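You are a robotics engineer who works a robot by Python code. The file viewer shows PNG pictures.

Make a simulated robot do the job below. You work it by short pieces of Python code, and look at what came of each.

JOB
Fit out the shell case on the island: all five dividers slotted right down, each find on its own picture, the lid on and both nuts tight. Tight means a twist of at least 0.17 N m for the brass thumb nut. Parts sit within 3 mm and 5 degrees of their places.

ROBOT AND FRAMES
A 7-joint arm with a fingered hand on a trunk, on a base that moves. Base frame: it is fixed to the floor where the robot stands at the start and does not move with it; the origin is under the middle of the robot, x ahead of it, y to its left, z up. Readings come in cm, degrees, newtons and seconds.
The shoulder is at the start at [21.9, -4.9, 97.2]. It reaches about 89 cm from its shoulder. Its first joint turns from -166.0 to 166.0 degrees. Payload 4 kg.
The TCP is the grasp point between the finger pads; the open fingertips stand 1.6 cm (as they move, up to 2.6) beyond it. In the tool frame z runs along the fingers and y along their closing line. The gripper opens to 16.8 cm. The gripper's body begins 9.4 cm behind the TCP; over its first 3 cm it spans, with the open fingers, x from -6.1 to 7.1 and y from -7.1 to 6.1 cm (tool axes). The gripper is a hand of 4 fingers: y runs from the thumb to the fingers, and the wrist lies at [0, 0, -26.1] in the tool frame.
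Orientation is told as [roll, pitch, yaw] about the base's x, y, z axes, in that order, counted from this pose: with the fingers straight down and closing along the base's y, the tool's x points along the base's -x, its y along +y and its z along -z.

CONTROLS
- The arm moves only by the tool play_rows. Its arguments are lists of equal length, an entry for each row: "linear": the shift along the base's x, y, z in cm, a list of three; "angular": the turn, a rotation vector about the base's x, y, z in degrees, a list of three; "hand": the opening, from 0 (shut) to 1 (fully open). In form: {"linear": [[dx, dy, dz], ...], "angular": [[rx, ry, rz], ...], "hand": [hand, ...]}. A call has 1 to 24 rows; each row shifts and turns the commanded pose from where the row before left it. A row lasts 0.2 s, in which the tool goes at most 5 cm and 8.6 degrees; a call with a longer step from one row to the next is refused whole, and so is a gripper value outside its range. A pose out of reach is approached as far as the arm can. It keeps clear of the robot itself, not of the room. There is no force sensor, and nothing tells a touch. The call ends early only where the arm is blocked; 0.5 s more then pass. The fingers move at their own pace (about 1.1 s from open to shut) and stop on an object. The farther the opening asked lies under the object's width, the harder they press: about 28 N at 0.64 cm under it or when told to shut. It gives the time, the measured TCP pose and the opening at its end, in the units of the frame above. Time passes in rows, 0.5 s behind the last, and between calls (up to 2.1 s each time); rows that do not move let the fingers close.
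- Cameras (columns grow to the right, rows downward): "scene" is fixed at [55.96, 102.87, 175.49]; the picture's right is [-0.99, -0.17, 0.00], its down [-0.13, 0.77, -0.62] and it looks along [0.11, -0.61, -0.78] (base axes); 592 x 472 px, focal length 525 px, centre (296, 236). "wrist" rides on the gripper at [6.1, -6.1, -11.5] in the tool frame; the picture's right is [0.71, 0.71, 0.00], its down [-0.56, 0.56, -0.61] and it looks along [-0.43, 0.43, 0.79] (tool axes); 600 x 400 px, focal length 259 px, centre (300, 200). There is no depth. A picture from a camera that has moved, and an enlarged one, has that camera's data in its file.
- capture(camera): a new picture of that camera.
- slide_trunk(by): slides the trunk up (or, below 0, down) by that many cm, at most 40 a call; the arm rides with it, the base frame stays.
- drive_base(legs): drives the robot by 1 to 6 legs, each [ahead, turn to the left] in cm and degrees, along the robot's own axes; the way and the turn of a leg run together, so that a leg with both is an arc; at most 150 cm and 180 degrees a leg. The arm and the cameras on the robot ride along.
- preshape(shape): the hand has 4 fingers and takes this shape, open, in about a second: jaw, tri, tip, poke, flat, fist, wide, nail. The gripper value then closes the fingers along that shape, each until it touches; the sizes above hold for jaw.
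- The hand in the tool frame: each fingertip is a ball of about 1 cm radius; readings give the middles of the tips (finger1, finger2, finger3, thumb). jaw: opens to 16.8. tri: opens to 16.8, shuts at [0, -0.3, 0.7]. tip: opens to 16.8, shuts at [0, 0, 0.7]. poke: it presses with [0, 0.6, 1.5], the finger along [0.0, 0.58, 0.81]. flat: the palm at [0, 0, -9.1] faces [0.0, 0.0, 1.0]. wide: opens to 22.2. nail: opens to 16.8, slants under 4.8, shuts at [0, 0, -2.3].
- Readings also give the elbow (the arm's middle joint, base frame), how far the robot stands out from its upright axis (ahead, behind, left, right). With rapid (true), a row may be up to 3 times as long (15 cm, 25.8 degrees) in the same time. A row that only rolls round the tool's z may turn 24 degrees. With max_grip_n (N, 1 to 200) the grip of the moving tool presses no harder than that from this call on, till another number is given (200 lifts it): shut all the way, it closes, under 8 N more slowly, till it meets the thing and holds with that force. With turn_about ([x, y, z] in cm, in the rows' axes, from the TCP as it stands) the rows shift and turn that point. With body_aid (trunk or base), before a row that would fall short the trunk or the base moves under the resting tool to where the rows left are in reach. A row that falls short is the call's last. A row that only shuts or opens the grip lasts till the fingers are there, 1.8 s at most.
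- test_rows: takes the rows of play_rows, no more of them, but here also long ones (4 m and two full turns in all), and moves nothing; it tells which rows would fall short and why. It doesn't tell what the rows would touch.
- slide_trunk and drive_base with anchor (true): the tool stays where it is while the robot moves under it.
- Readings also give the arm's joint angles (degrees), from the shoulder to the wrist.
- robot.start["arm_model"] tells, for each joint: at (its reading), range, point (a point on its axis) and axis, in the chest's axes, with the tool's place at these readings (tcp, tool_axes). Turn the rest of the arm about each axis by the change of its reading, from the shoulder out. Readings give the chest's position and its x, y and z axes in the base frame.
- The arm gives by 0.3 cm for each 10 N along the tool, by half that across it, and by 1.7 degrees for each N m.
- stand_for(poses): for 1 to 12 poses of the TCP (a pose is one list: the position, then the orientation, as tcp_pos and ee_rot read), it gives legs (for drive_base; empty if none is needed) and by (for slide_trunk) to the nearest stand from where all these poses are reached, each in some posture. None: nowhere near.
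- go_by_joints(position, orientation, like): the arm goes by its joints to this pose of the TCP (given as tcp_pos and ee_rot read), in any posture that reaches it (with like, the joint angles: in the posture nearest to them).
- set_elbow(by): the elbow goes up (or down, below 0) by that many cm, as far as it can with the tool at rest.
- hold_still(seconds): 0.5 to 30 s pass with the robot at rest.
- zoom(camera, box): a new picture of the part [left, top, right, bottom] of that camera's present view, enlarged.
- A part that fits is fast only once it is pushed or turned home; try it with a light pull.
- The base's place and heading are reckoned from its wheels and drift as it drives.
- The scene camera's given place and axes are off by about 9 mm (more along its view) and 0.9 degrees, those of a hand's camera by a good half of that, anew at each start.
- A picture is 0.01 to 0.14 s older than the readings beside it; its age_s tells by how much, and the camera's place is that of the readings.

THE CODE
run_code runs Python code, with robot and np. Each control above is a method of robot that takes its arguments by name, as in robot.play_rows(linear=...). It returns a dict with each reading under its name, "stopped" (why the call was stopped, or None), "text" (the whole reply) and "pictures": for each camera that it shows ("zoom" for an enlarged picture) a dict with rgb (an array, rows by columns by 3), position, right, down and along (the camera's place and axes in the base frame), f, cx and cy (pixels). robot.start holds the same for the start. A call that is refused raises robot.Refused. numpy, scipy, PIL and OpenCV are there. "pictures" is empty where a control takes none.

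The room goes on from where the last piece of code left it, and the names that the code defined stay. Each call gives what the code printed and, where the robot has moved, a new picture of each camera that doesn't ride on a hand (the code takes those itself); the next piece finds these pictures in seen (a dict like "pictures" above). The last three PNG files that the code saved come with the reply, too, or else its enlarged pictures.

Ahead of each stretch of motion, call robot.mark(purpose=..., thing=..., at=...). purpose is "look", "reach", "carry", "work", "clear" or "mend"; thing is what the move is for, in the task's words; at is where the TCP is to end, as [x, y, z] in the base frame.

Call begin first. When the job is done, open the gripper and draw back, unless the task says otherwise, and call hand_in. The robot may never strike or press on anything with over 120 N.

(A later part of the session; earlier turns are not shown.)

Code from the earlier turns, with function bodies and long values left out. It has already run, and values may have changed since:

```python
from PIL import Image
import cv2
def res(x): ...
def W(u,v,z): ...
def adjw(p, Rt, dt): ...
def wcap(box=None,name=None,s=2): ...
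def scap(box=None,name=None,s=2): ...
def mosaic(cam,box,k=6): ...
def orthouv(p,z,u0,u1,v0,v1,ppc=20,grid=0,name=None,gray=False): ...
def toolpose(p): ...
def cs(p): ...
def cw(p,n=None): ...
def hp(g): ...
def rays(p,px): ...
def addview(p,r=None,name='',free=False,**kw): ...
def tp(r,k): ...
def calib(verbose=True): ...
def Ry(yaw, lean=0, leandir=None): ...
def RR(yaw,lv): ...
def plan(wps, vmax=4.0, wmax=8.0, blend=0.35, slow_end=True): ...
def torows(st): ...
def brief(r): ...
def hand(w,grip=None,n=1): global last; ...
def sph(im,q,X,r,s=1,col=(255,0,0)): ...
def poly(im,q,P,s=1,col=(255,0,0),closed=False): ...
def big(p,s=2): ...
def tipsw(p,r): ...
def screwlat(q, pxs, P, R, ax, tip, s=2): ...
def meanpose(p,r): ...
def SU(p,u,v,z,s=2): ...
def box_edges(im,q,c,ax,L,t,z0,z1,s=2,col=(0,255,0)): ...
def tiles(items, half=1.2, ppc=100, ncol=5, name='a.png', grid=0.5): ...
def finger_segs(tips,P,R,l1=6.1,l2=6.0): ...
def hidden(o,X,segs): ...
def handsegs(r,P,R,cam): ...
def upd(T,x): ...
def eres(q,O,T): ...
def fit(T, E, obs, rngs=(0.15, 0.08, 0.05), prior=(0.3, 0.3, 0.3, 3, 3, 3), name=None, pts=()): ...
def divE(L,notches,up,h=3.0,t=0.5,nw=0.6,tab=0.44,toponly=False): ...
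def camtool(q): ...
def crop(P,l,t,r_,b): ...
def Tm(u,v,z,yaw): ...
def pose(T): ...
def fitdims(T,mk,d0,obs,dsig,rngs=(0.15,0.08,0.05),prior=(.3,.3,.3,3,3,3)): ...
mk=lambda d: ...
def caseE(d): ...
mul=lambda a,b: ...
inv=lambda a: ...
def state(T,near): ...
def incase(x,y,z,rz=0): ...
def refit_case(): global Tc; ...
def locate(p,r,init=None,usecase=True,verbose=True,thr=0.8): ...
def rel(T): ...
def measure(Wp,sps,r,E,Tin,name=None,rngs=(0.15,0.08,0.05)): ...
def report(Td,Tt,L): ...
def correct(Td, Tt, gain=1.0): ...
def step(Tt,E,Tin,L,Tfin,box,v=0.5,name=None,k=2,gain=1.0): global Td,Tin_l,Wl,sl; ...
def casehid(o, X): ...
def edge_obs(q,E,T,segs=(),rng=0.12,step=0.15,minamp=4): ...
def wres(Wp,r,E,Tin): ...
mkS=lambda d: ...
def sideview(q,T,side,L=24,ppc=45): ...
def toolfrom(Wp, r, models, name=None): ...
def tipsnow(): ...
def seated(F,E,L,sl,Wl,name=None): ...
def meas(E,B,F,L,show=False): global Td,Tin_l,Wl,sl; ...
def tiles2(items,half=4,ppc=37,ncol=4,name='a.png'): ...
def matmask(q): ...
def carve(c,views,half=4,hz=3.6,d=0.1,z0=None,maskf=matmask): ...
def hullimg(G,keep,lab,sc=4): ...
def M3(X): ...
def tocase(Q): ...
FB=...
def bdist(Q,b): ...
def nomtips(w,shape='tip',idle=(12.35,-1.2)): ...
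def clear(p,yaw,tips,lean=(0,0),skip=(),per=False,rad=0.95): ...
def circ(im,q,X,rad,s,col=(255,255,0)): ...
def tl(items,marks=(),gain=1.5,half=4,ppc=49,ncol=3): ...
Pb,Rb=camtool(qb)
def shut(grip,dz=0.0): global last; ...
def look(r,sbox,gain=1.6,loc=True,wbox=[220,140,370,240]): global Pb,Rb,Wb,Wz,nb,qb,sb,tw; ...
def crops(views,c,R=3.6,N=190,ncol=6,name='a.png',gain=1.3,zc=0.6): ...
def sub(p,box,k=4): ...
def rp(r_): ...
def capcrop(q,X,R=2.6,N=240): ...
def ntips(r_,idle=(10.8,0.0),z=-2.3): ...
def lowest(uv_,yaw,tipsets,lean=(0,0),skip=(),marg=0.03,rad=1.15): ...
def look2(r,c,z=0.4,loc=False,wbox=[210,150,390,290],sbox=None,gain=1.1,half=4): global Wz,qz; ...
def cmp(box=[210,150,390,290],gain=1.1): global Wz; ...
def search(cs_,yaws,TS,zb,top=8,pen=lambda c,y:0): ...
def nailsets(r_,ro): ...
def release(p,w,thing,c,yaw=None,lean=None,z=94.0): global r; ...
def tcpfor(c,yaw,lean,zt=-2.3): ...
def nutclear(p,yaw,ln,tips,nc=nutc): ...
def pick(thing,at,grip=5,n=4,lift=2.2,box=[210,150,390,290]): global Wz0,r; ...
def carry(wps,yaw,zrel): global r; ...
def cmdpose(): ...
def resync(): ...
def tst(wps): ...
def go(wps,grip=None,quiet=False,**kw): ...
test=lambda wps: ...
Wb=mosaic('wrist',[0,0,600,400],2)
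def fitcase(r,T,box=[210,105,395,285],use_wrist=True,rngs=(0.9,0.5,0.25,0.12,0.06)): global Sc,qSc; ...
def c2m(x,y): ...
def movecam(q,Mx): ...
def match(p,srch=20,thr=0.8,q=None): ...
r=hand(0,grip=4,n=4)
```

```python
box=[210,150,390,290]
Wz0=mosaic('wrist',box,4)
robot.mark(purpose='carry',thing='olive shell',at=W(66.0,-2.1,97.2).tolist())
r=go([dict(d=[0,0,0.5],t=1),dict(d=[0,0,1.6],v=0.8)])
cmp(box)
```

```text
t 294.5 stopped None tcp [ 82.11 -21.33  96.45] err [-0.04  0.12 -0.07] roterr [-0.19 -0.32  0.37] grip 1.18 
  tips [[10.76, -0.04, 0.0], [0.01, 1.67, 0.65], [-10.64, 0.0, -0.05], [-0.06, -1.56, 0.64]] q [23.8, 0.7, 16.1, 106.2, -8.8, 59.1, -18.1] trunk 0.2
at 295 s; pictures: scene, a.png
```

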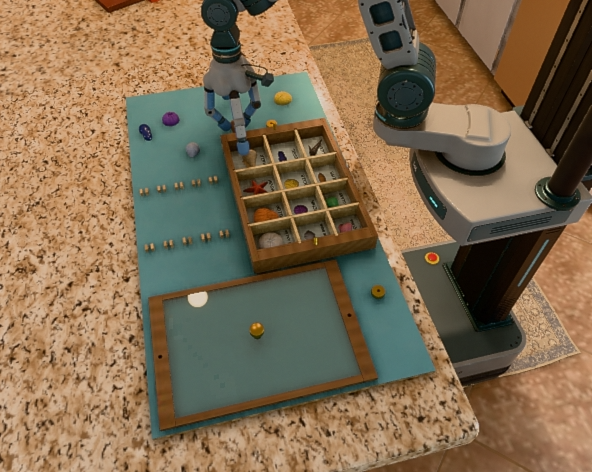

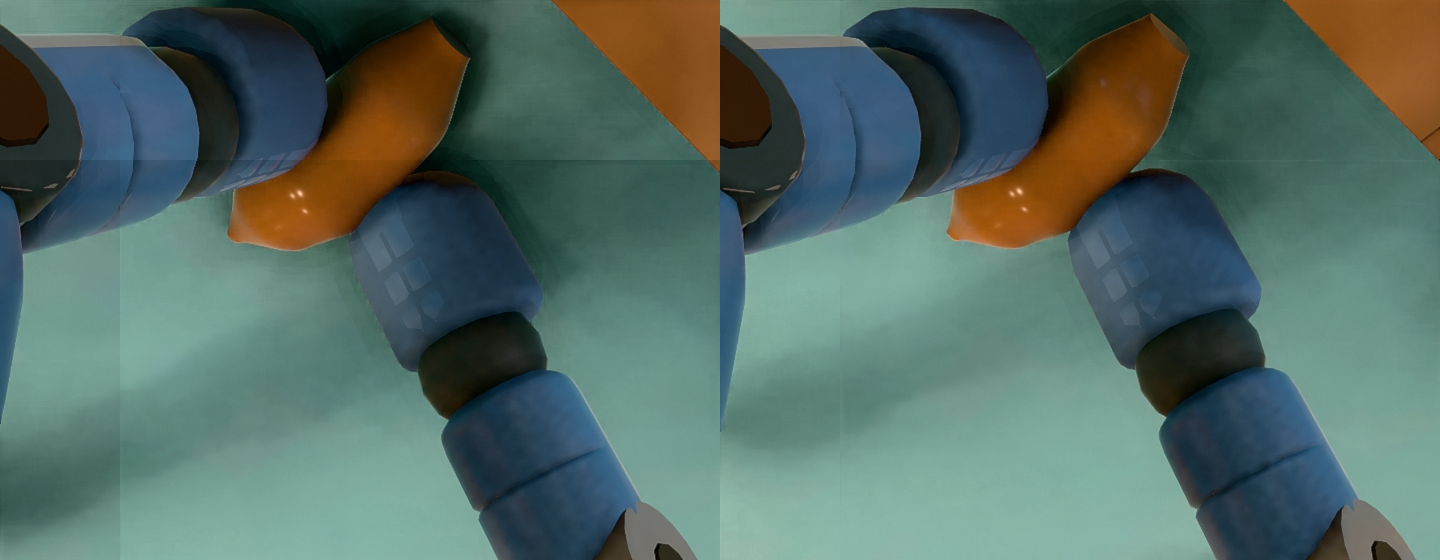

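```python
cmp(box)
FB.pop('olive')
TS=[r['fingertips'],nomtips(2.1,'tip'),nomtips(1.8,'tip',(11.5,-0.6))]
search([(66.3,-2.1),(66.1,-2.1),(65.9,-2.1)],[-135,-125,-115,-90,-65,-55,-45],TS,-1.91,top=14)
```

```text
yaw -135 (65.9, -2.1) z 96.62 drop 1.19 score 1.19 [('L3', 1.21), ('L-5', 0.28), ('wall-u', 2.04), ('wall-u', 0.27)] 0.04
yaw -45 (65.9, -2.1) z 96.78 drop 1.34 score 1.34 [('wall-u', 1.84), ('L-5', 0.3), ('L3', 1.59), ('wall-u', 0.34)] 0.04
yaw -135 (66.1, -2.1) z 96.94 drop 1.50 score 1.50 [('L3', 1.06), ('L-5', 0.24), ('wall-u', 1.96), ('wall-u', 0.58)] 0.04
yaw -45 (66.1, -2.1) z 97.06 drop 1.62 score 1.62 [('wall-u', 1.77), ('L-5', 0.25), ('L3', 1.46), ('wall-u', 0.65)] 0.04
yaw -125 (65.9, -2.1) z 97.22 drop 1.78 score 1.78 [('S9', 0.84), ('L-5', 0.33), ('wall-u', 0.97), ('wall-u', 0.32)] 0.04
yaw -55 (65.9, -2.1) z 97.31 drop 1.87 score 1.87 [('wall-u', 0.74), ('L-5', 0.35), ('L-5', 1.48), ('wall-u', 0.38)] 0.04
yaw -135 (66.3, -2.1) z 97.38 drop 1.94 score 1.94 [('L3', 1.02), ('L-5', 0.25), ('wall-u', 1.94), ('wall-u', 0.96)] 0.05
yaw -125 (66.1, -2.1) z 97.44 drop 2.00 score 2.00 [('S9', 0.95), ('L-5', 0.26), ('wall-u', 0.85), ('wall-u', 0.6)] 0.04
yaw -45 (66.3, -2.1) z 97.47 drop 2.03 score 2.03 [('wall-u', 1.76), ('L-5', 0.25), ('L3', 1.41), ('wall-u', 1.01)] 0.04
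yaw -55 (66.1, -2.1) z 97.50 drop 2.06 score 2.06 [('wall-u', 0.63), ('L-5', 0.27), ('L-5', 1.74), ('wall-u', 0.64)] 0.03
yaw -115 (65.9, -2.1) z 97.75 drop 2.31 score 2.31 [('S9', 0.44), ('L-5', 0.45), ('wall-u', 0.04), ('wall-u', 0.44)] 0.13
yaw -125 (66.3, -2.1) z 97.78 drop 2.34 score 2.34 [('S9', 1.14), ('L-5', 0.26), ('wall-u', 0.84), ('wall-u', 0.94)] 0.04
yaw -115 (66.1, -2.1) z 97.81 drop 2.37 score 2.37 [('S9', 0.49), ('L-5', 0.32), ('wall-u', 0.04), ('wall-u', 0.65)] 0.07
yaw -55 (66.3, -2.1) z 97.84 drop 2.40 score 2.40 [('wall-u', 0.65), ('L-5', 0.27), ('L-5', 2.06), ('wall-u', 0.99)] 0.04
at 295 s; pictures: a.png
```

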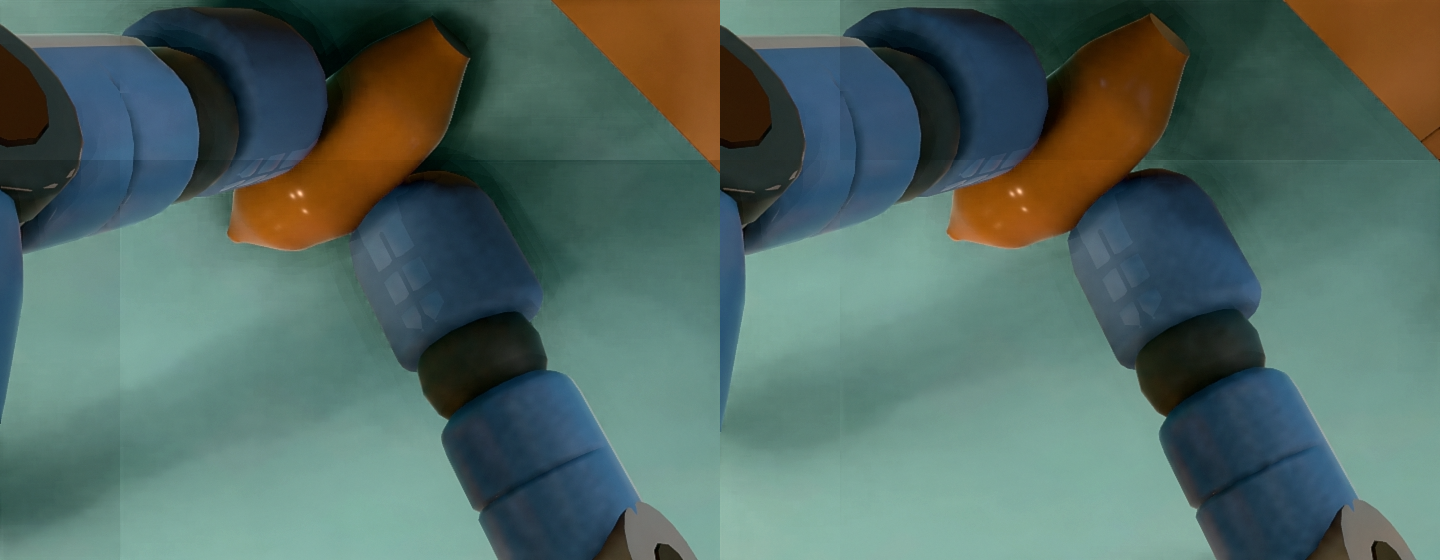

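```python
r=go([dict(p=[82.0,-21.0,99.9],lean=(0,3),v=2.2),dict(p=[77.5,-12.5,100.2],yaw=-74,lean=(0,1),v=3.5),dict(p=[67.5,-3.2,100.0],yaw=-48,lean=(0,0),v=3.5),dict(p=[66.25,-2.1,99.2],yaw=-45,v=2)])
look(r,None,wbox=None); Image.fromarray(cv2.resize(Wb['rgb'],(1200,660))).save('w.png')
print(clear(M3(Pb)*[1,1,0]+[0,0,97.25],-45,nomtips(2.1,'tip'),per=True,rad=1.15))
```

```text
t 297.2 stopped None tcp [66.31 -2.27 99.2 ] err [ 0.06 -0.17 -0.  ] roterr [ 0.07 -0.07  0.5 ] grip 1.17 
  tips [[10.76, -0.04, 0.0], [0.01, 1.67, 0.65], [-10.64, 0.0, -0.05], [-0.06, -1.56, 0.64]] q [10.3, -22.1, -29.4, 146.4, 0.1, 62.9, -33.3] trunk 0.2
locate 16 342 [-0.01  0.04 -0.05 -0.04  0.09 -0.03] sd [0.007, 0.014, 0.006, 0.027, 0.017, 0.02]
tcp [66.14 -2.09 99.1 ] -cmd [-0.11  0.01 -0.1 ] tips [[58.45, 5.43, 99.1], [67.31, -0.9, 98.46], [73.72, -9.56, 99.16], [65.09, -3.25, 98.46]]
[('wall-u', 3.23), ('L-5', 0.08), ('L3', 1.25), ('wall-u', 0.46)]
at 297 s; pictures: scene, w.png
```

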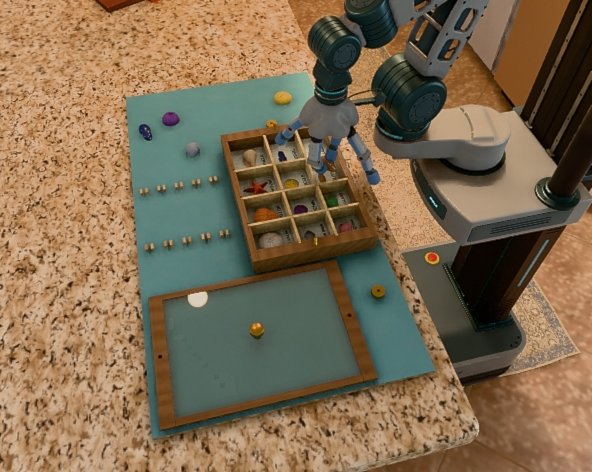

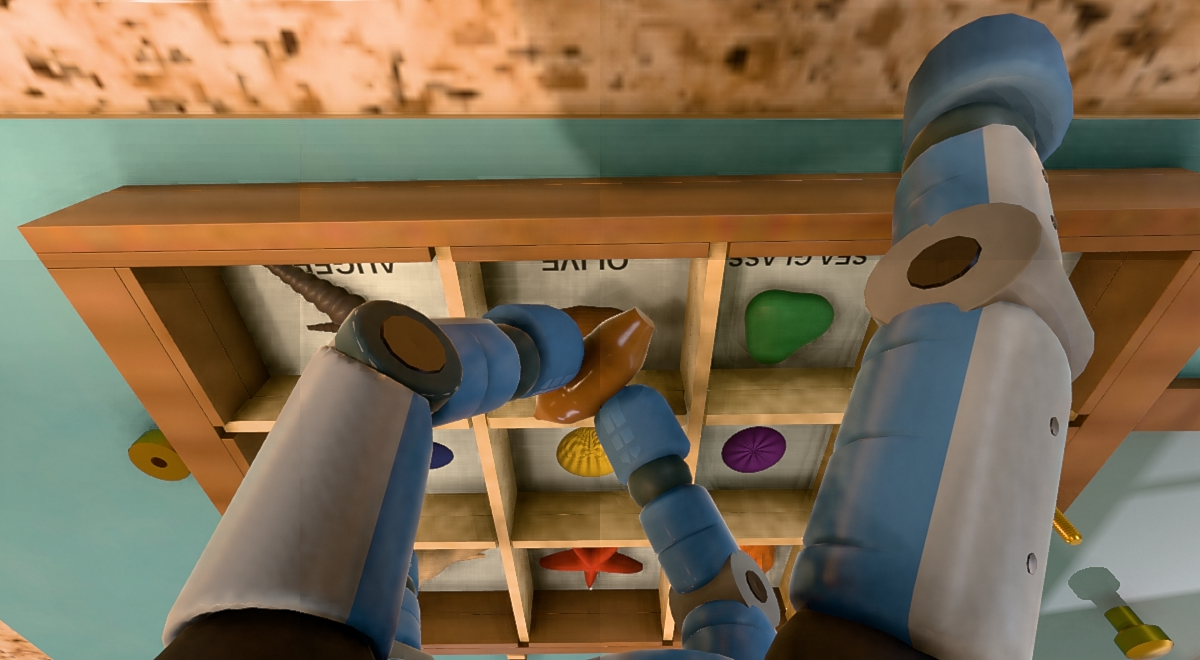

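```python
robot.mark(purpose='carry',thing='olive shell',at=W(66.25,-2.1,97.35).tolist())
release([66.25,-2.1,97.35],2.1,'olive shell',(66,-2),z=94.1)
```

```text
t 298.1 stopped None tcp [66.3  -2.02 97.2 ] err [ 0.05  0.08 -0.15] roterr [ 0.07 -0.07  0.4 ] grip 1.21 
  tips [[10.76, -0.04, 0.0], [0.01, 1.67, 0.65], [-10.64, 0.0, -0.05], [-0.06, -1.56, 0.64]] q [17.0, -34.8, -24.4, 147.2, 0.1, 57.2, -27.3] trunk 0.2
t 299.4 stopped None tcp [66.29 -2.02 97.23] err [ 0.04  0.08 -0.12] roterr [ 0.07 -0.07  0.4 ] grip 1.88 
  tips [[12.35, 0.06, -1.2], [0.01, 1.99, 0.71], [-12.27, 0.03, -1.12], [0.0, -2.0, 0.69]] q [17.0, -34.7, -24.5, 147.2, 0.1, 57.2, -27.4] trunk 0.2
locate 12 233 [-0.1   0.05 -0.1   0.03 -0.05  0.02] sd [0.011, 0.018, 0.014, 0.038, 0.053, 0.029]
tcp [66.18 -1.92 97.23] -cmd [-0.07  0.18 -0.12] tips [[57.42, 6.79, 98.42], [67.57, -0.5, 96.53], [74.94, -10.52, 98.36], [64.78, -3.35, 96.54]]
at 299 s; pictures: scene, a.png
```

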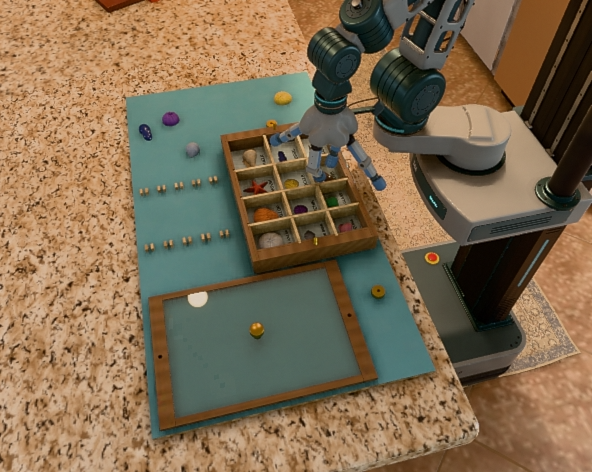

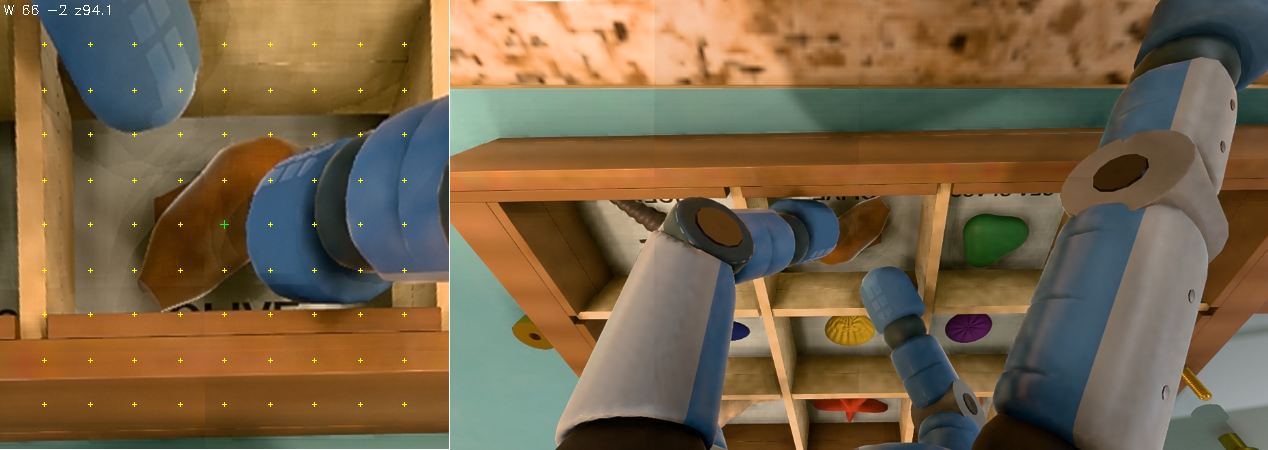

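```python
FB['olive_in']=(64.2,68.2,-4,0,95.35)
robot.mark(purpose='reach',thing='sea urchin',at=W(96.1,-28.6,94.6).tolist())
r=go([dict(p=[66.25,-2.1,99.6],v=1.8),dict(p=[70,-5.3,100.3]),dict(p=[93,-26,99.6],w=5.2),dict(p=[96.1,-28.6,97.6],v=2.5)],grip=200)
look2(r,(96.1,-28.6),z=0.5,half=4,wbox=[210,110,390,250])
```

```text
t 302.7 stopped None tcp [ 96.01 -28.68  97.52] err [-0.09 -0.08 -0.08] roterr [0.14 0.   0.4 ] grip 5.14 
  tips [[12.39, 0.06, -1.18], [0.04, 3.5, 0.64], [-12.4, 0.05, -1.28], [0.07, -3.41, 0.74]] q [28.7, -8.1, 52.2, 45.0, -0.7, 82.8, -65.0] trunk 0.2
tcp [ 95.9  -28.58  97.53] -cmd [-0.2   0.02 -0.07] tips [[87.11, -19.85, 98.73], [98.33, -26.06, 96.9], [104.77, -37.25, 98.79], [93.46, -30.96, 96.78]]
at 303 s; pictures: scene, a.png
```

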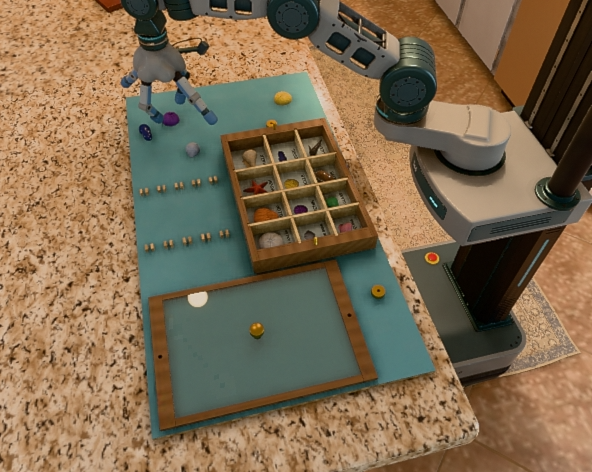

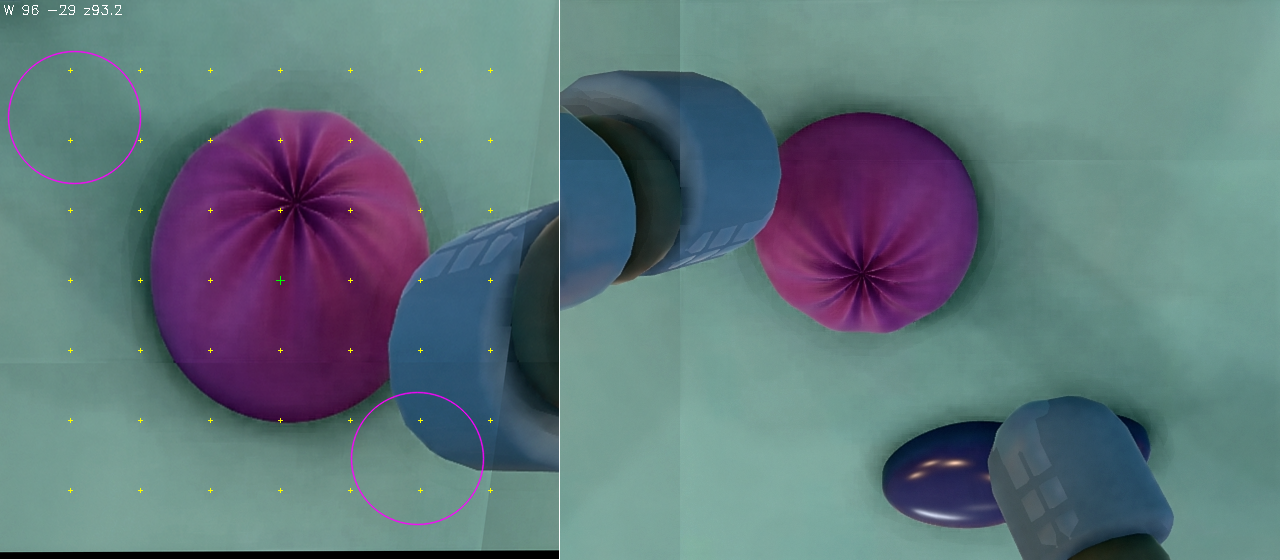

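```python
robot.mark(purpose='reach',thing='sea urchin',at=W(96.18,-29.18,94.65).tolist())
r=go([dict(p=[96.18,-29.18,96.2],v=1.2),dict(p=[96.18,-29.18,94.65],v=0.8)])
r=hand(0,grip=5,n=4)
look2(r,(96.1,-29),z=0.5,half=4)
```

```text
t 303.9 stopped None tcp [ 96.12 -29.21  94.63] err [-0.06 -0.03 -0.02] roterr [ 0.07 -0.21  0.3 ] grip 5.15 
  tips [[12.39, 0.06, -1.18], [0.04, 3.5, 0.64], [-12.4, 0.05, -1.28], [0.07, -3.41, 0.74]] q [29.2, -8.4, 54.0, 47.4, -0.2, 78.4, -65.7] trunk 0.2
t 305.2 stopped None tcp [ 96.09 -29.21  94.64] err [-0.09 -0.03 -0.01] roterr [ 0.   -0.14  0.3 ] grip 3.18 
  tips [[12.03, 0.0, -1.02], [0.0, 2.53, 0.71], [-12.22, -0.09, -0.97], [0.03, -2.58, 0.71]] q [29.2, -8.5, 53.9, 47.6, 0.3, 78.4, -66.0] trunk 0.2
tcp [ 96.05 -29.23  94.65] -cmd [-0.13 -0.05 -0.  ] tips [[87.49, -20.78, 95.63], [97.83, -27.44, 93.93], [104.68, -37.88, 95.66], [94.22, -31.05, 93.94]]
at 305 s; pictures: scene, a.png
```

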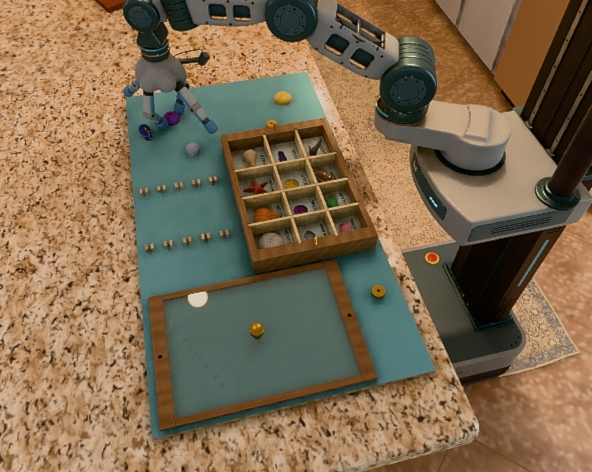

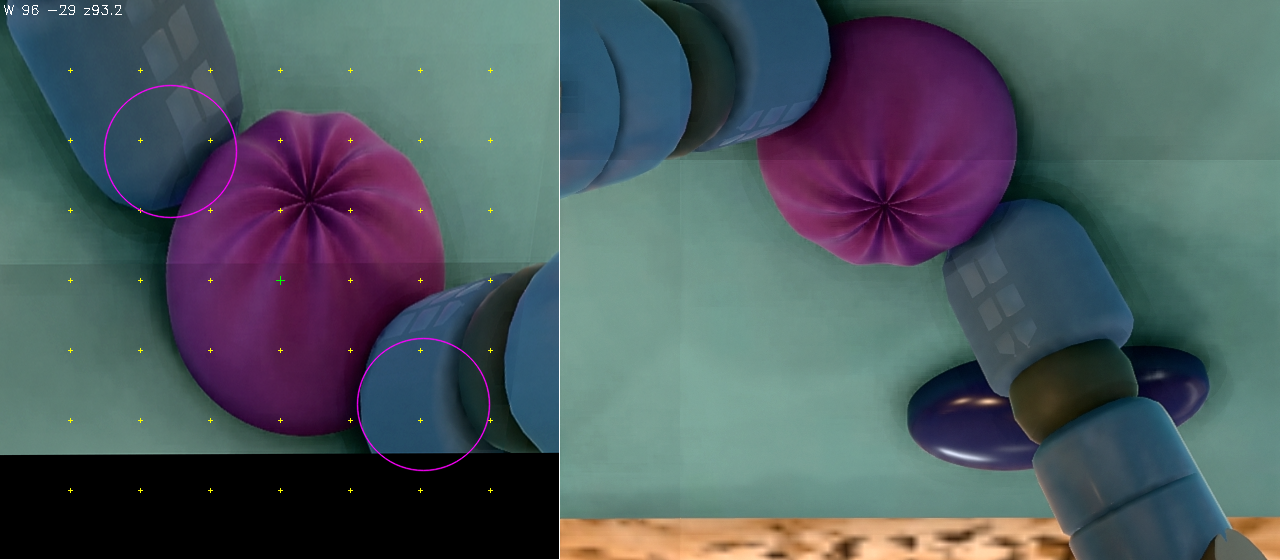

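```python
Wz0=mosaic('wrist',box,4)
robot.mark(purpose='carry',thing='sea urchin',at=W(72.8,5.3,97.4).tolist())
r=go([dict(d=[0,0,2.2],v=0.8)])
cmp(box)
FB.pop('urchin')
TS=[r['fingertips'],nomtips(4.1,'tip'),nomtips(3.7,'tip',(11.5,-0.6))]
search([(72.5,5.25),(72.8,5.25),(73.0,5.25)],[-50,-45,-40],TS,-1.93,top=9)
```

```text
t 306.5 stopped None tcp [ 96.23 -29.29  96.86] err [ 0.05 -0.11  0.01] roterr [ 0.07 -0.07  0.4 ] grip 3.09 
  tips [[10.53, 0.04, 0.13], [0.01, 2.47, 0.71], [-10.58, 0.0, 0.1], [0.03, -2.58, 0.71]] q [28.6, -7.5, 53.4, 44.3, -0.4, 82.2, -65.7] trunk 0.2
yaw -45 (72.5, 5.25) z 97.50 drop 2.04 score 2.04 [('wall+v', 1.21), ('L3', 0.42), ('star_in', 1.6), ('L-5', 0.28)] 0.04
yaw -50 (72.5, 5.25) z 97.81 drop 2.35 score 2.35 [('wall+v', 0.78), ('L3', 0.42), ('S-6', 1.9), ('L-5', 0.28)] 0.05
yaw -40 (72.5, 5.25) z 97.81 drop 2.35 score 2.35 [('wall-u', 0.99), ('S9', 0.46), ('star_in', 1.91), ('S2', 0.29)] 0.04
yaw -40 (72.8, 5.25) z 97.84 drop 2.38 score 2.38 [('wall-u', 1.27), ('L3', 0.43), ('star_in', 1.94), ('S2', 0.3)] 0.05
yaw -45 (72.8, 5.25) z 97.91 drop 2.45 score 2.45 [('wall+v', 1.36), ('L3', 0.33), ('star_in', 2.01), ('S2', 0.47)] 0.06
yaw -40 (73.0, 5.25) z 97.91 drop 2.45 score 2.45 [('wall-u', 1.48), ('L3', 0.29), ('star_in', 2.01), ('S2', 0.33)] 0.05
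yaw -50 (72.8, 5.25) z 98.03 drop 2.57 score 2.57 [('wall+v', 0.91), ('L3', 0.28), ('S-6', 1.99), ('L-5', 0.65)] 0.04
yaw -45 (73.0, 5.25) z 98.06 drop 2.60 score 2.60 [('wall+v', 1.44), ('L3', 0.26), ('star_in', 2.16), ('S2', 0.54)] 0.05
yaw -50 (73.0, 5.25) z 98.16 drop 2.70 score 2.70 [('wall+v', 0.98), ('L3', 0.23), ('S-6', 2.05), ('S2', 0.74)] 0.04
at 307 s; pictures: scene, a.png
```

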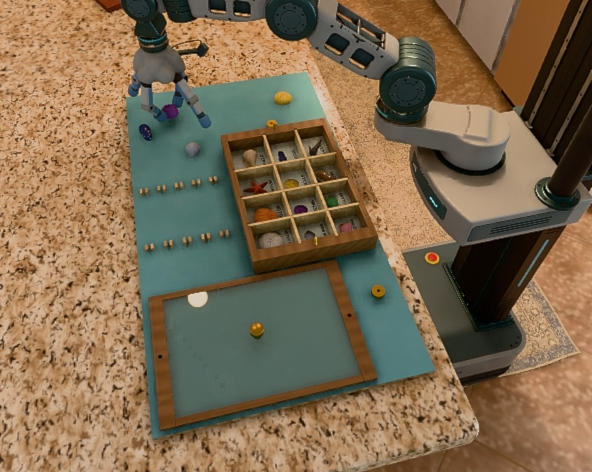

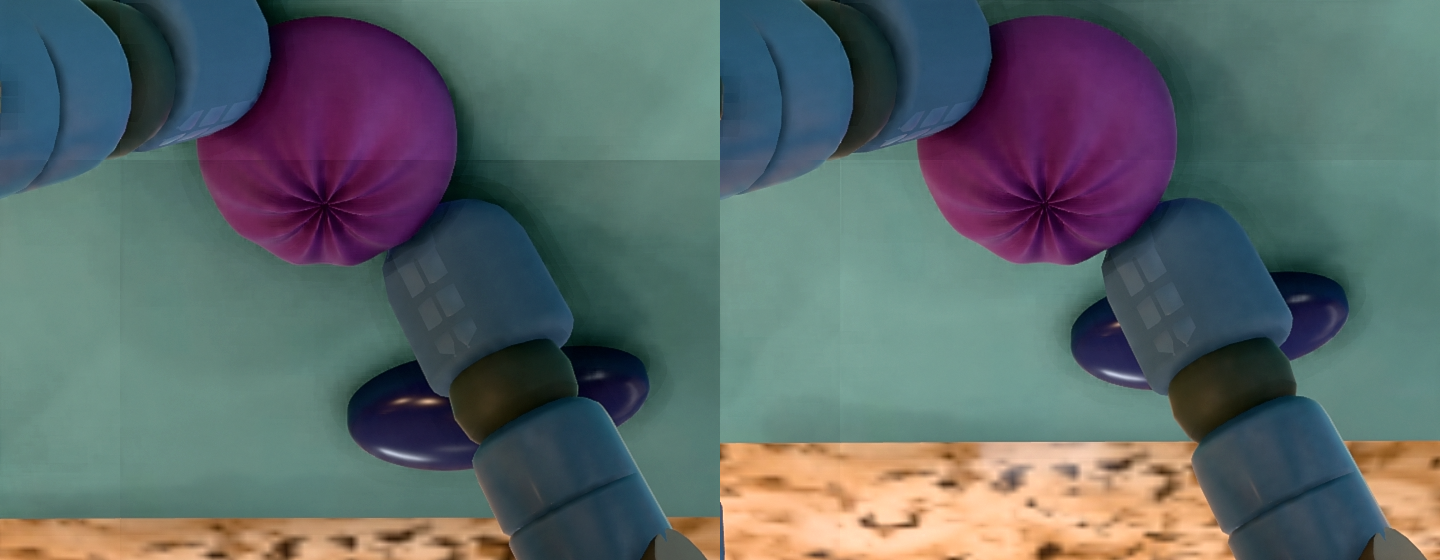

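```python
r=go([dict(p=[95,-27.5,99.8],v=2.5),dict(p=[74.5,2.6,100.2]),dict(p=[72.7,5.25,99.3],yaw=-44.3,v=2)])
look(r,None,wbox=None); Image.fromarray(cv2.resize(Wb['rgb'],(1200,660))).save('w.png')
print(clear(M3(Pb)*[1,1,0]+[0,0,97.5],-44,nomtips(3.9,'tip'),per=True,rad=1.15))
```

```text
t 309.8 stopped None tcp [72.68  5.29 99.12] err [-0.02  0.04 -0.18] roterr [-0.14 -0.14 -0.  ] grip 3.08 
  tips [[10.53, 0.04, 0.13], [0.01, 2.47, 0.71], [-10.54, -0.05, 0.19], [0.03, -2.58, 0.71]] q [13.0, -39.4, -7.7, 128.3, 0.3, 59.4, -19.2] trunk 0.2
locate 14 154 [-0.04  0.15  0.01 -0.09  0.07 -0.1 ] sd [0.017, 0.028, 0.016, 0.038, 0.044, 0.049]
tcp [72.65  5.33 99.13] -cmd [-0.05  0.08 -0.17] tips [[65.13, 12.71, 98.99], [74.36, 7.11, 98.41], [80.16, -2.06, 98.95], [70.82, 3.5, 98.42]]
[('wall+v', 1.11), ('L3', 0.06), ('S-6', 2.1), ('S2', 0.15)]
at 310 s; pictures: scene, w.png
```

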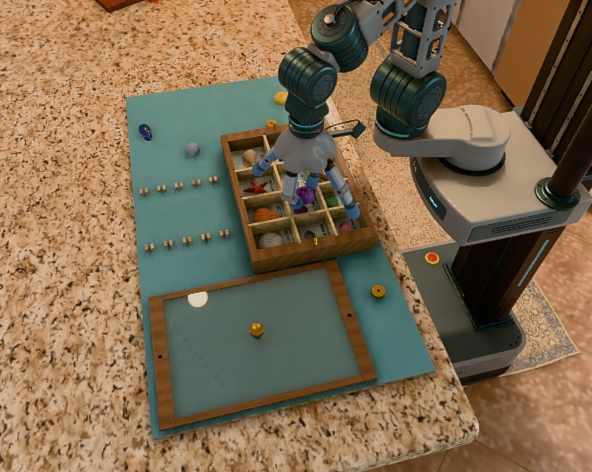

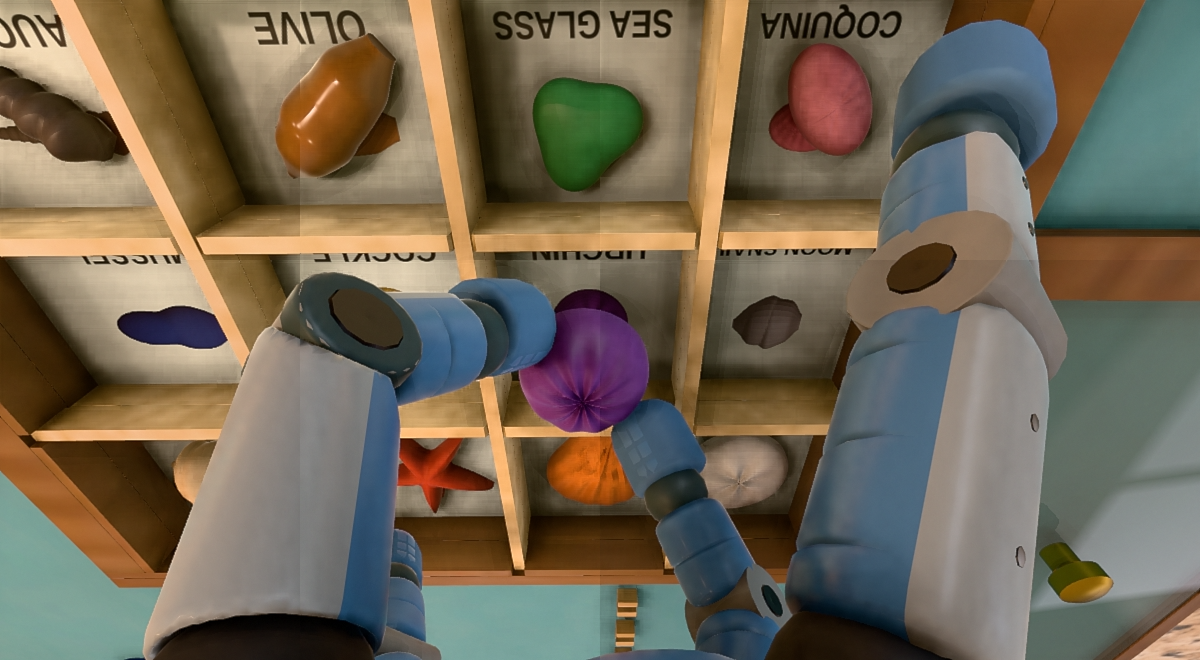

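```python
robot.mark(purpose='carry',thing='sea urchin',at=W(72.65,5.25,97.65).tolist())
release([72.65,5.25,97.65],3.9,'sea urchin',(73,5),z=94.1)
```

```text
t 310.6 stopped None tcp [72.45  5.24 97.67] err [-0.2  -0.01  0.02] roterr [-0.07 -0.07 -0.  ] grip 3.08 
  tips [[10.53, 0.04, 0.13], [0.01, 2.47, 0.71], [-10.54, -0.05, 0.19], [0.03, -2.58, 0.71]] q [13.0, -39.4, -6.4, 130.3, 0.1, 56.1, -19.1] trunk 0.2
t 311.9 stopped None tcp [72.45  5.26 97.68] err [-0.2   0.01  0.03] roterr [-0.14 -0.    0.1 ] grip 3.85 
  tips [[11.71, -0.03, -0.72], [0.05, 2.96, 0.64], [-11.79, 0.03, -0.68], [0.02, -2.85, 0.68]] q [13.0, -39.4, -6.4, 130.3, 0.1, 56.1, -19.1] trunk 0.2
locate 6 135 [ 0.01  0.05 -0.08 -0.04  0.1   0.04] sd [0.021, 0.041, 0.024, 0.049, 0.069, 0.071]
tcp [72.5   5.34 97.62] -cmd [-0.15  0.09 -0.03] tips [[64.09, 13.48, 98.34], [74.53, 7.49, 96.97], [80.98, -2.86, 98.3], [70.5, 3.31, 96.95]]
at 312 s; pictures: scene, a.png
```

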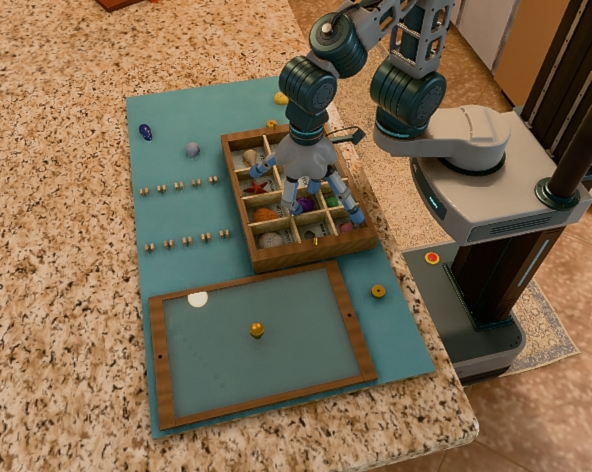

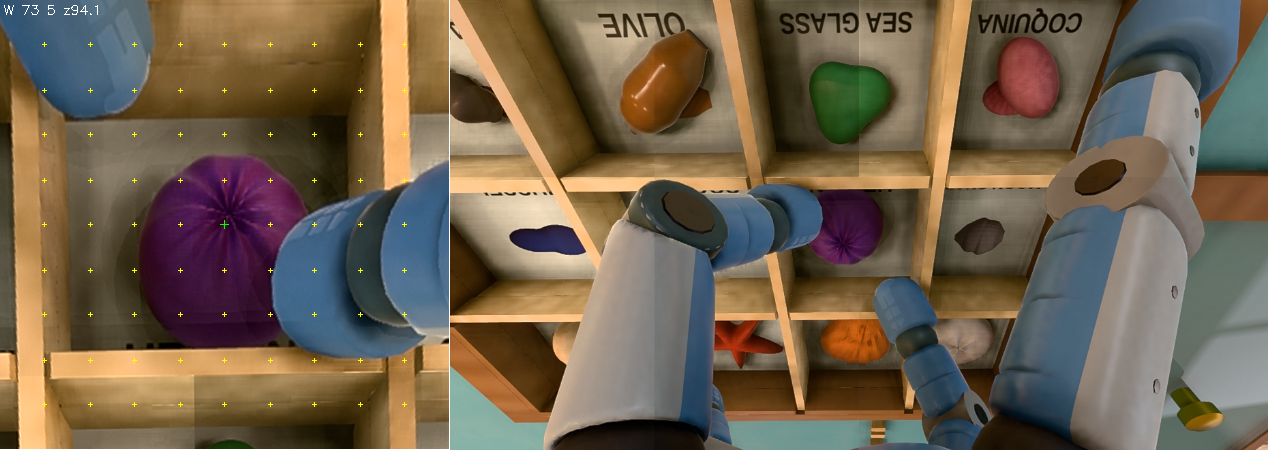

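```python
FB['urchin_in']=(70,74,2.9,6.9,96.05)
print(clear([92.3,-17.4,94.65],-78,nomtips(4.2,'tip'),skip=('snail','mat','granite'),per=True,rad=1.15))
robot.mark(purpose='reach',thing='moon snail',at=W(92.3,-17.4,94.65).tolist())
r=go([dict(p=[72.65,5.25,99.7],v=1.8),dict(p=[76,1.5,100.3],yaw=-48),dict(p=[90.5,-15.3,99.8],w=4.3,yaw=-76),dict(p=[92.4,-17.5,97.8],yaw=-78,v=2.5)],grip=200)
look2(r,(92.3,-17.4),z=0.7,half=4,wbox=[210,110,390,250])
```

```text
[('pegs-', 1.26), ('mussel', 6.31), ('mussel', 4.92), ('wall+u', 0.92)]
t 314.7 stopped None tcp [ 92.3  -17.65  97.8 ] err [-0.1  -0.15  0.  ] roterr [0.29 0.06 0.3 ] grip 4.12 
  tips [[12.39, 0.0, -1.27], [-0.02, 3.17, 0.74], [-12.37, 0.01, -1.18], [0.02, -2.97, 0.71]] q [23.5, -12.6, 32.2, 78.2, -0.8, 69.6, -22.1] trunk 0.2
tcp [ 92.32 -17.44  97.78] -cmd [-0.08  0.06 -0.02] tips [[89.68, -5.35, 99.13], [95.42, -16.78, 97.05], [94.96, -29.53, 98.89], [89.42, -18.05, 97.07]]
at 315 s; pictures: scene, a.png
```

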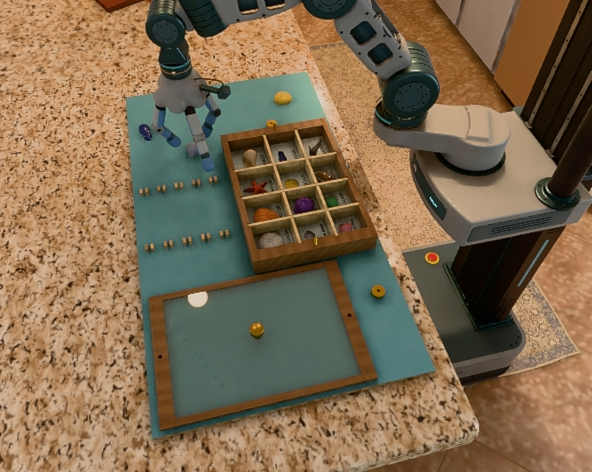

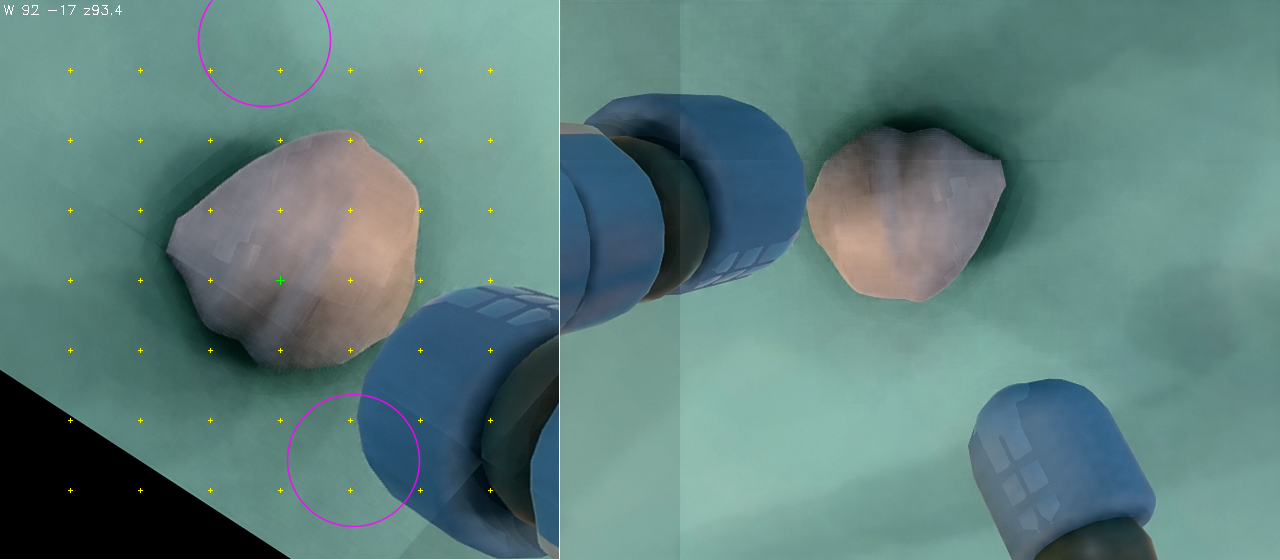

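```python
print(clear([92.3,-17.25,94.7],-92,nomtips(4.1,'tip'),skip=('snail','mat','granite'),per=True,rad=1.15))
robot.mark(purpose='reach',thing='moon snail',at=W(92.3,-17.3,94.72).tolist())
r=go([dict(p=[92.3,-17.3,96.2],yaw=-92,v=1.2),dict(p=[92.3,-17.3,94.72],v=0.8)])
r=hand(0,grip=5,n=4)
look2(r,(92.3,-17.4),z=0.7,half=4)
```

```text
[('pegs-', 1.5), ('mussel', 5.56), ('mussel', 7.86), ('wall+u', 0.37)]
t 316.1 stopped None tcp [ 92.29 -17.34  94.68] err [-0.01 -0.04 -0.04] roterr [ 0.3  -0.01  0.5 ] grip 4.16 
  tips [[12.39, 0.0, -1.27], [-0.02, 3.17, 0.74], [-12.37, 0.01, -1.18], [0.02, -2.97, 0.71]] q [22.0, -10.7, 33.6, 82.4, -0.6, 64.0, -8.9] trunk 0.2
t 317.8 stopped None tcp [ 92.33 -17.36  94.66] err [ 0.03 -0.06 -0.06] roterr [ 0.3  -0.01  0.6 ] grip 2.61 
  tips [[10.87, -0.02, -0.1], [-0.04, 2.22, 0.72], [-10.8, 0.04, -0.1], [0.03, -2.26, 0.59]] q [22.0, -10.7, 33.7, 82.3, -0.6, 64.1, -8.9] trunk 0.2
tcp [ 92.22 -17.33  94.66] -cmd [-0.08 -0.03 -0.06] tips [[92.45, -6.46, 94.82], [94.44, -17.42, 93.94], [92.01, -28.13, 94.7], [89.96, -17.25, 94.07]]
at 318 s; pictures: scene, a.png
```

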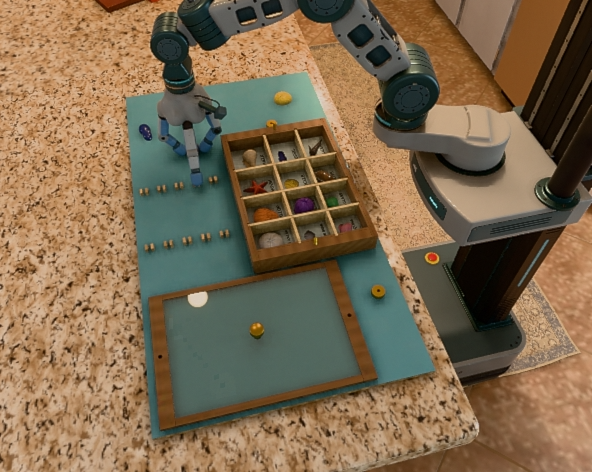

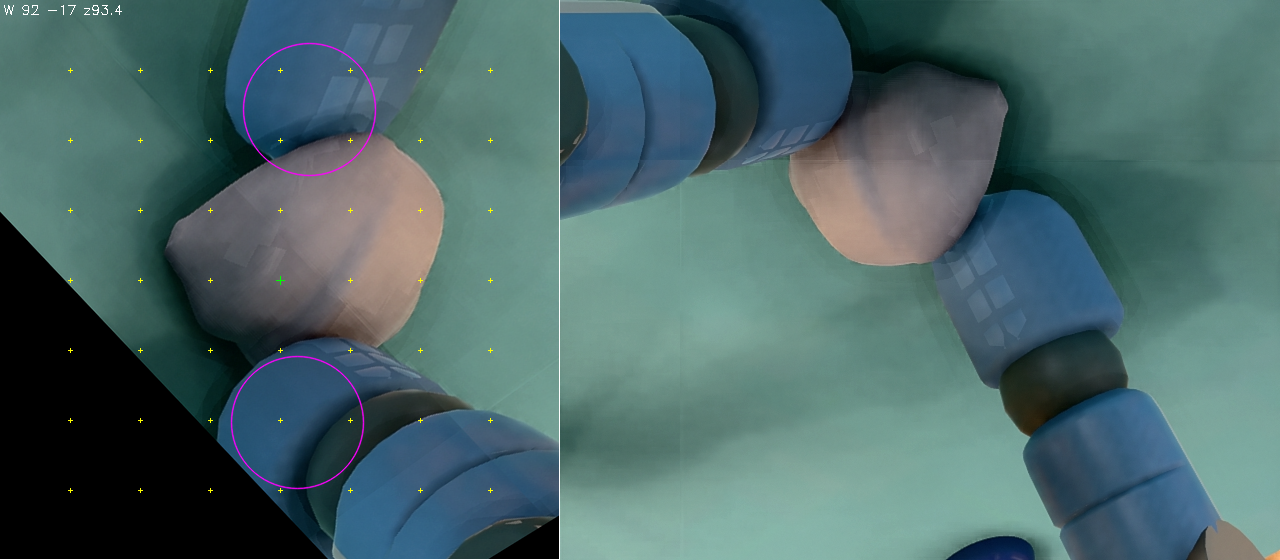

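```python
Wz0=mosaic('wrist',box,4)
robot.mark(purpose='carry',thing='moon snail',at=W(72.6,12.1,97.4).tolist())
r=go([dict(d=[0,0,2.2],v=0.8)])
cmp(box)
FB.pop('snail')
TS=[r['fingertips'],nomtips(3.3,'tip'),nomtips(3.0,'tip',(11.5,-0.6))]
search([(72.3,12.1),(72.6,12.1),(72.9,12.1)],[-135,-130,-50,-45,-40],TS,-1.94,top=12)
```

```text
t 319.0 stopped None tcp [ 92.23 -17.25  96.84] err [-0.07  0.05 -0.08] roterr [ 0.3  -0.01  0.6 ] grip 2.61 
  tips [[10.22, 0.08, 0.32], [-0.04, 2.22, 0.72], [-10.25, -0.03, 0.34], [0.03, -2.26, 0.59]] q [21.7, -10.4, 31.9, 80.6, -0.7, 67.5, -8.8] trunk 0.2
yaw -130 (72.3, 12.1) z 97.25 drop 1.78 score 1.78 [('wall+v', 0.97), ('S9', 0.31), ('glass_in', 1.16), ('wall+v', 0.22)] 0.03
yaw -50 (72.3, 12.1) z 97.34 drop 1.87 score 1.87 [('wall+v', 1.34), ('wall+v', 0.37), ('scallop_in', 0.95), ('L-5', 0.28)] 0.04
yaw -130 (72.6, 12.1) z 97.47 drop 2.00 score 2.00 [('wall+v', 1.05), ('L3', 0.3), ('S2', 1.29), ('wall+v', 0.32)] 0.05
yaw -45 (72.3, 12.1) z 97.50 drop 2.03 score 2.03 [('wall+v', 0.88), ('wall+v', 0.28), ('scallop_in', 1.11), ('S9', 0.4)] 0.04
yaw -45 (72.6, 12.1) z 97.50 drop 2.03 score 2.03 [('wall+v', 0.87), ('wall+v', 0.28), ('scallop_in', 1.11), ('S9', 0.4)] 0.05
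yaw -50 (72.6, 12.1) z 97.59 drop 2.12 score 2.12 [('wall+v', 1.43), ('L3', 0.25), ('S2', 1.04), ('S9', 0.58)] 0.04
yaw -135 (72.6, 12.1) z 97.66 drop 2.19 score 2.19 [('wall+v', 0.56), ('S9', 0.34), ('wall-u', 1.54), ('wall+v', 0.26)] 0.04
yaw -135 (72.3, 12.1) z 97.69 drop 2.22 score 2.22 [('wall+v', 0.57), ('S9', 0.35), ('wall-u', 1.26), ('wall+v', 0.27)] 0.04
yaw -135 (72.9, 12.1) z 97.72 drop 2.25 score 2.25 [('wall+v', 0.57), ('L3', 0.26), ('glass_in', 1.63), ('wall+v', 0.29)] 0.04
yaw -40 (72.9, 12.1) z 97.81 drop 2.34 score 2.34 [('wall+v', 0.41), ('wall+v', 0.28), ('scallop_in', 1.42), ('S9', 0.41)] 0.04
yaw -45 (72.9, 12.1) z 97.84 drop 2.37 score 2.37 [('wall+v', 1.0), ('L3', 0.21), ('scallop_in', 1.45), ('S9', 0.54)] 0.05
yaw -40 (72.3, 12.1) z 97.84 drop 2.37 score 2.37 [('wall+v', 0.44), ('wall+v', 0.29), ('scallop_in', 1.45), ('S9', 0.43)] 0.04
at 319 s; pictures: scene, a.png
```

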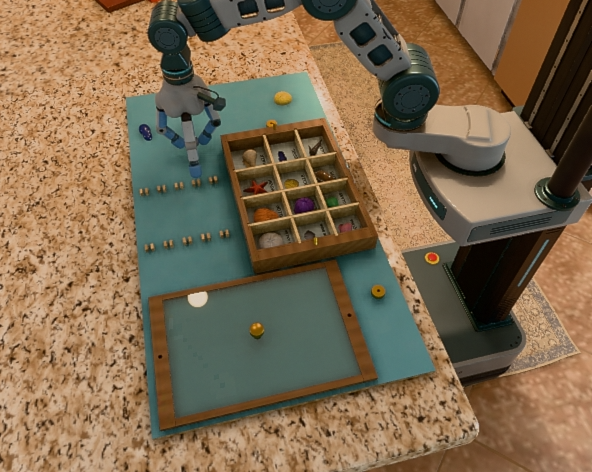

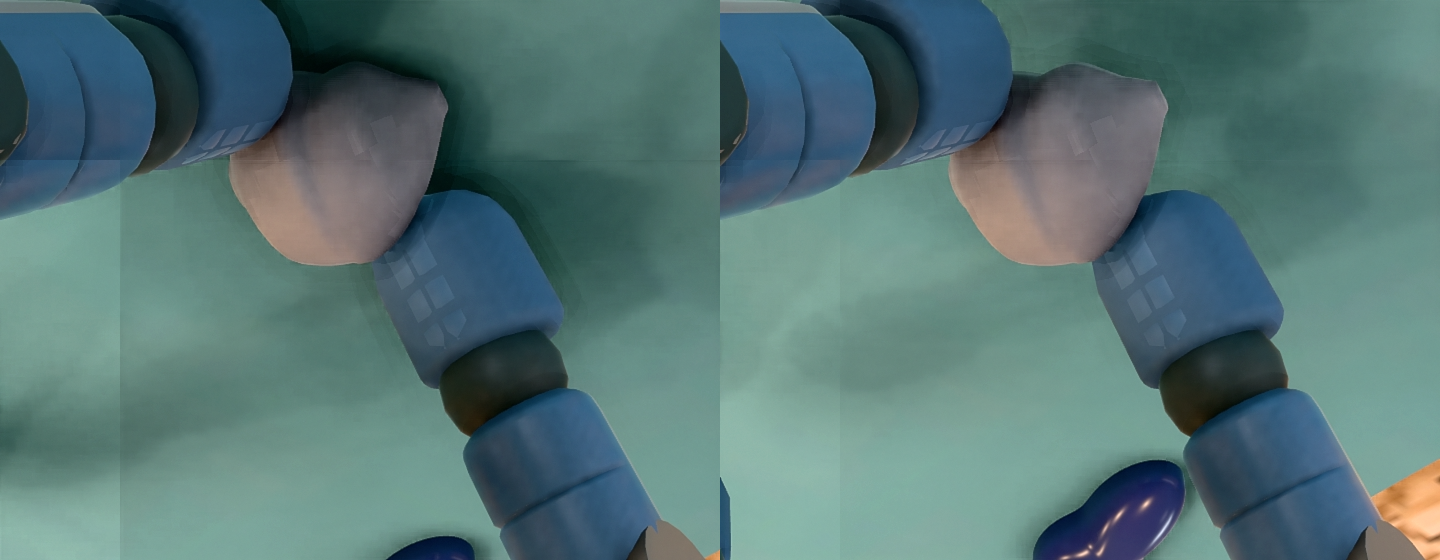

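```python
r=go([dict(p=[91.5,-16,100.1],yaw=-90,v=2.5),dict(p=[73.6,10.7,100.5],yaw=-49),dict(p=[72.75,12.0,99.5],yaw=-47,v=2)])
look(r,None,wbox=None); Image.fromarray(cv2.resize(Wb['rgb'],(1200,660))).save('w.png')
print(clear(M3(Pb)*[1,1,0]+[0,0,97.55],-47,nomtips(3.3,'tip'),per=True,rad=1.15))
```

```text
t 322.5 stopped None tcp [72.86 12.04 99.62] err [0.11 0.04 0.12] roterr [0.07 0.07 0.  ] grip 2.61 
  tips [[10.22, 0.08, 0.32], [-0.04, 2.22, 0.72], [-10.25, -0.03, 0.34], [0.03, -2.26, 0.59]] q [4.2, -38.2, -3.9, 123.5, 0.0, 60.4, -8.6] trunk 0.2
locate 5 235 [-0.06  0.05 -0.03 -0.09 -0.03  0.04] sd [0.013, 0.006, 0.016, 0.016, 0.041, 0.014]
tcp [72.79 12.12 99.59] -cmd [0.04 0.12 0.09] tips [[65.88, 19.65, 99.28], [74.44, 13.61, 98.87], [79.76, 4.61, 99.24], [71.12, 10.6, 99.01]]
[('wall+v', 3.14), ('L3', -0.07), ('S2', 1.33), ('S9', 0.24)]
at 323 s; pictures: scene, w.png
```

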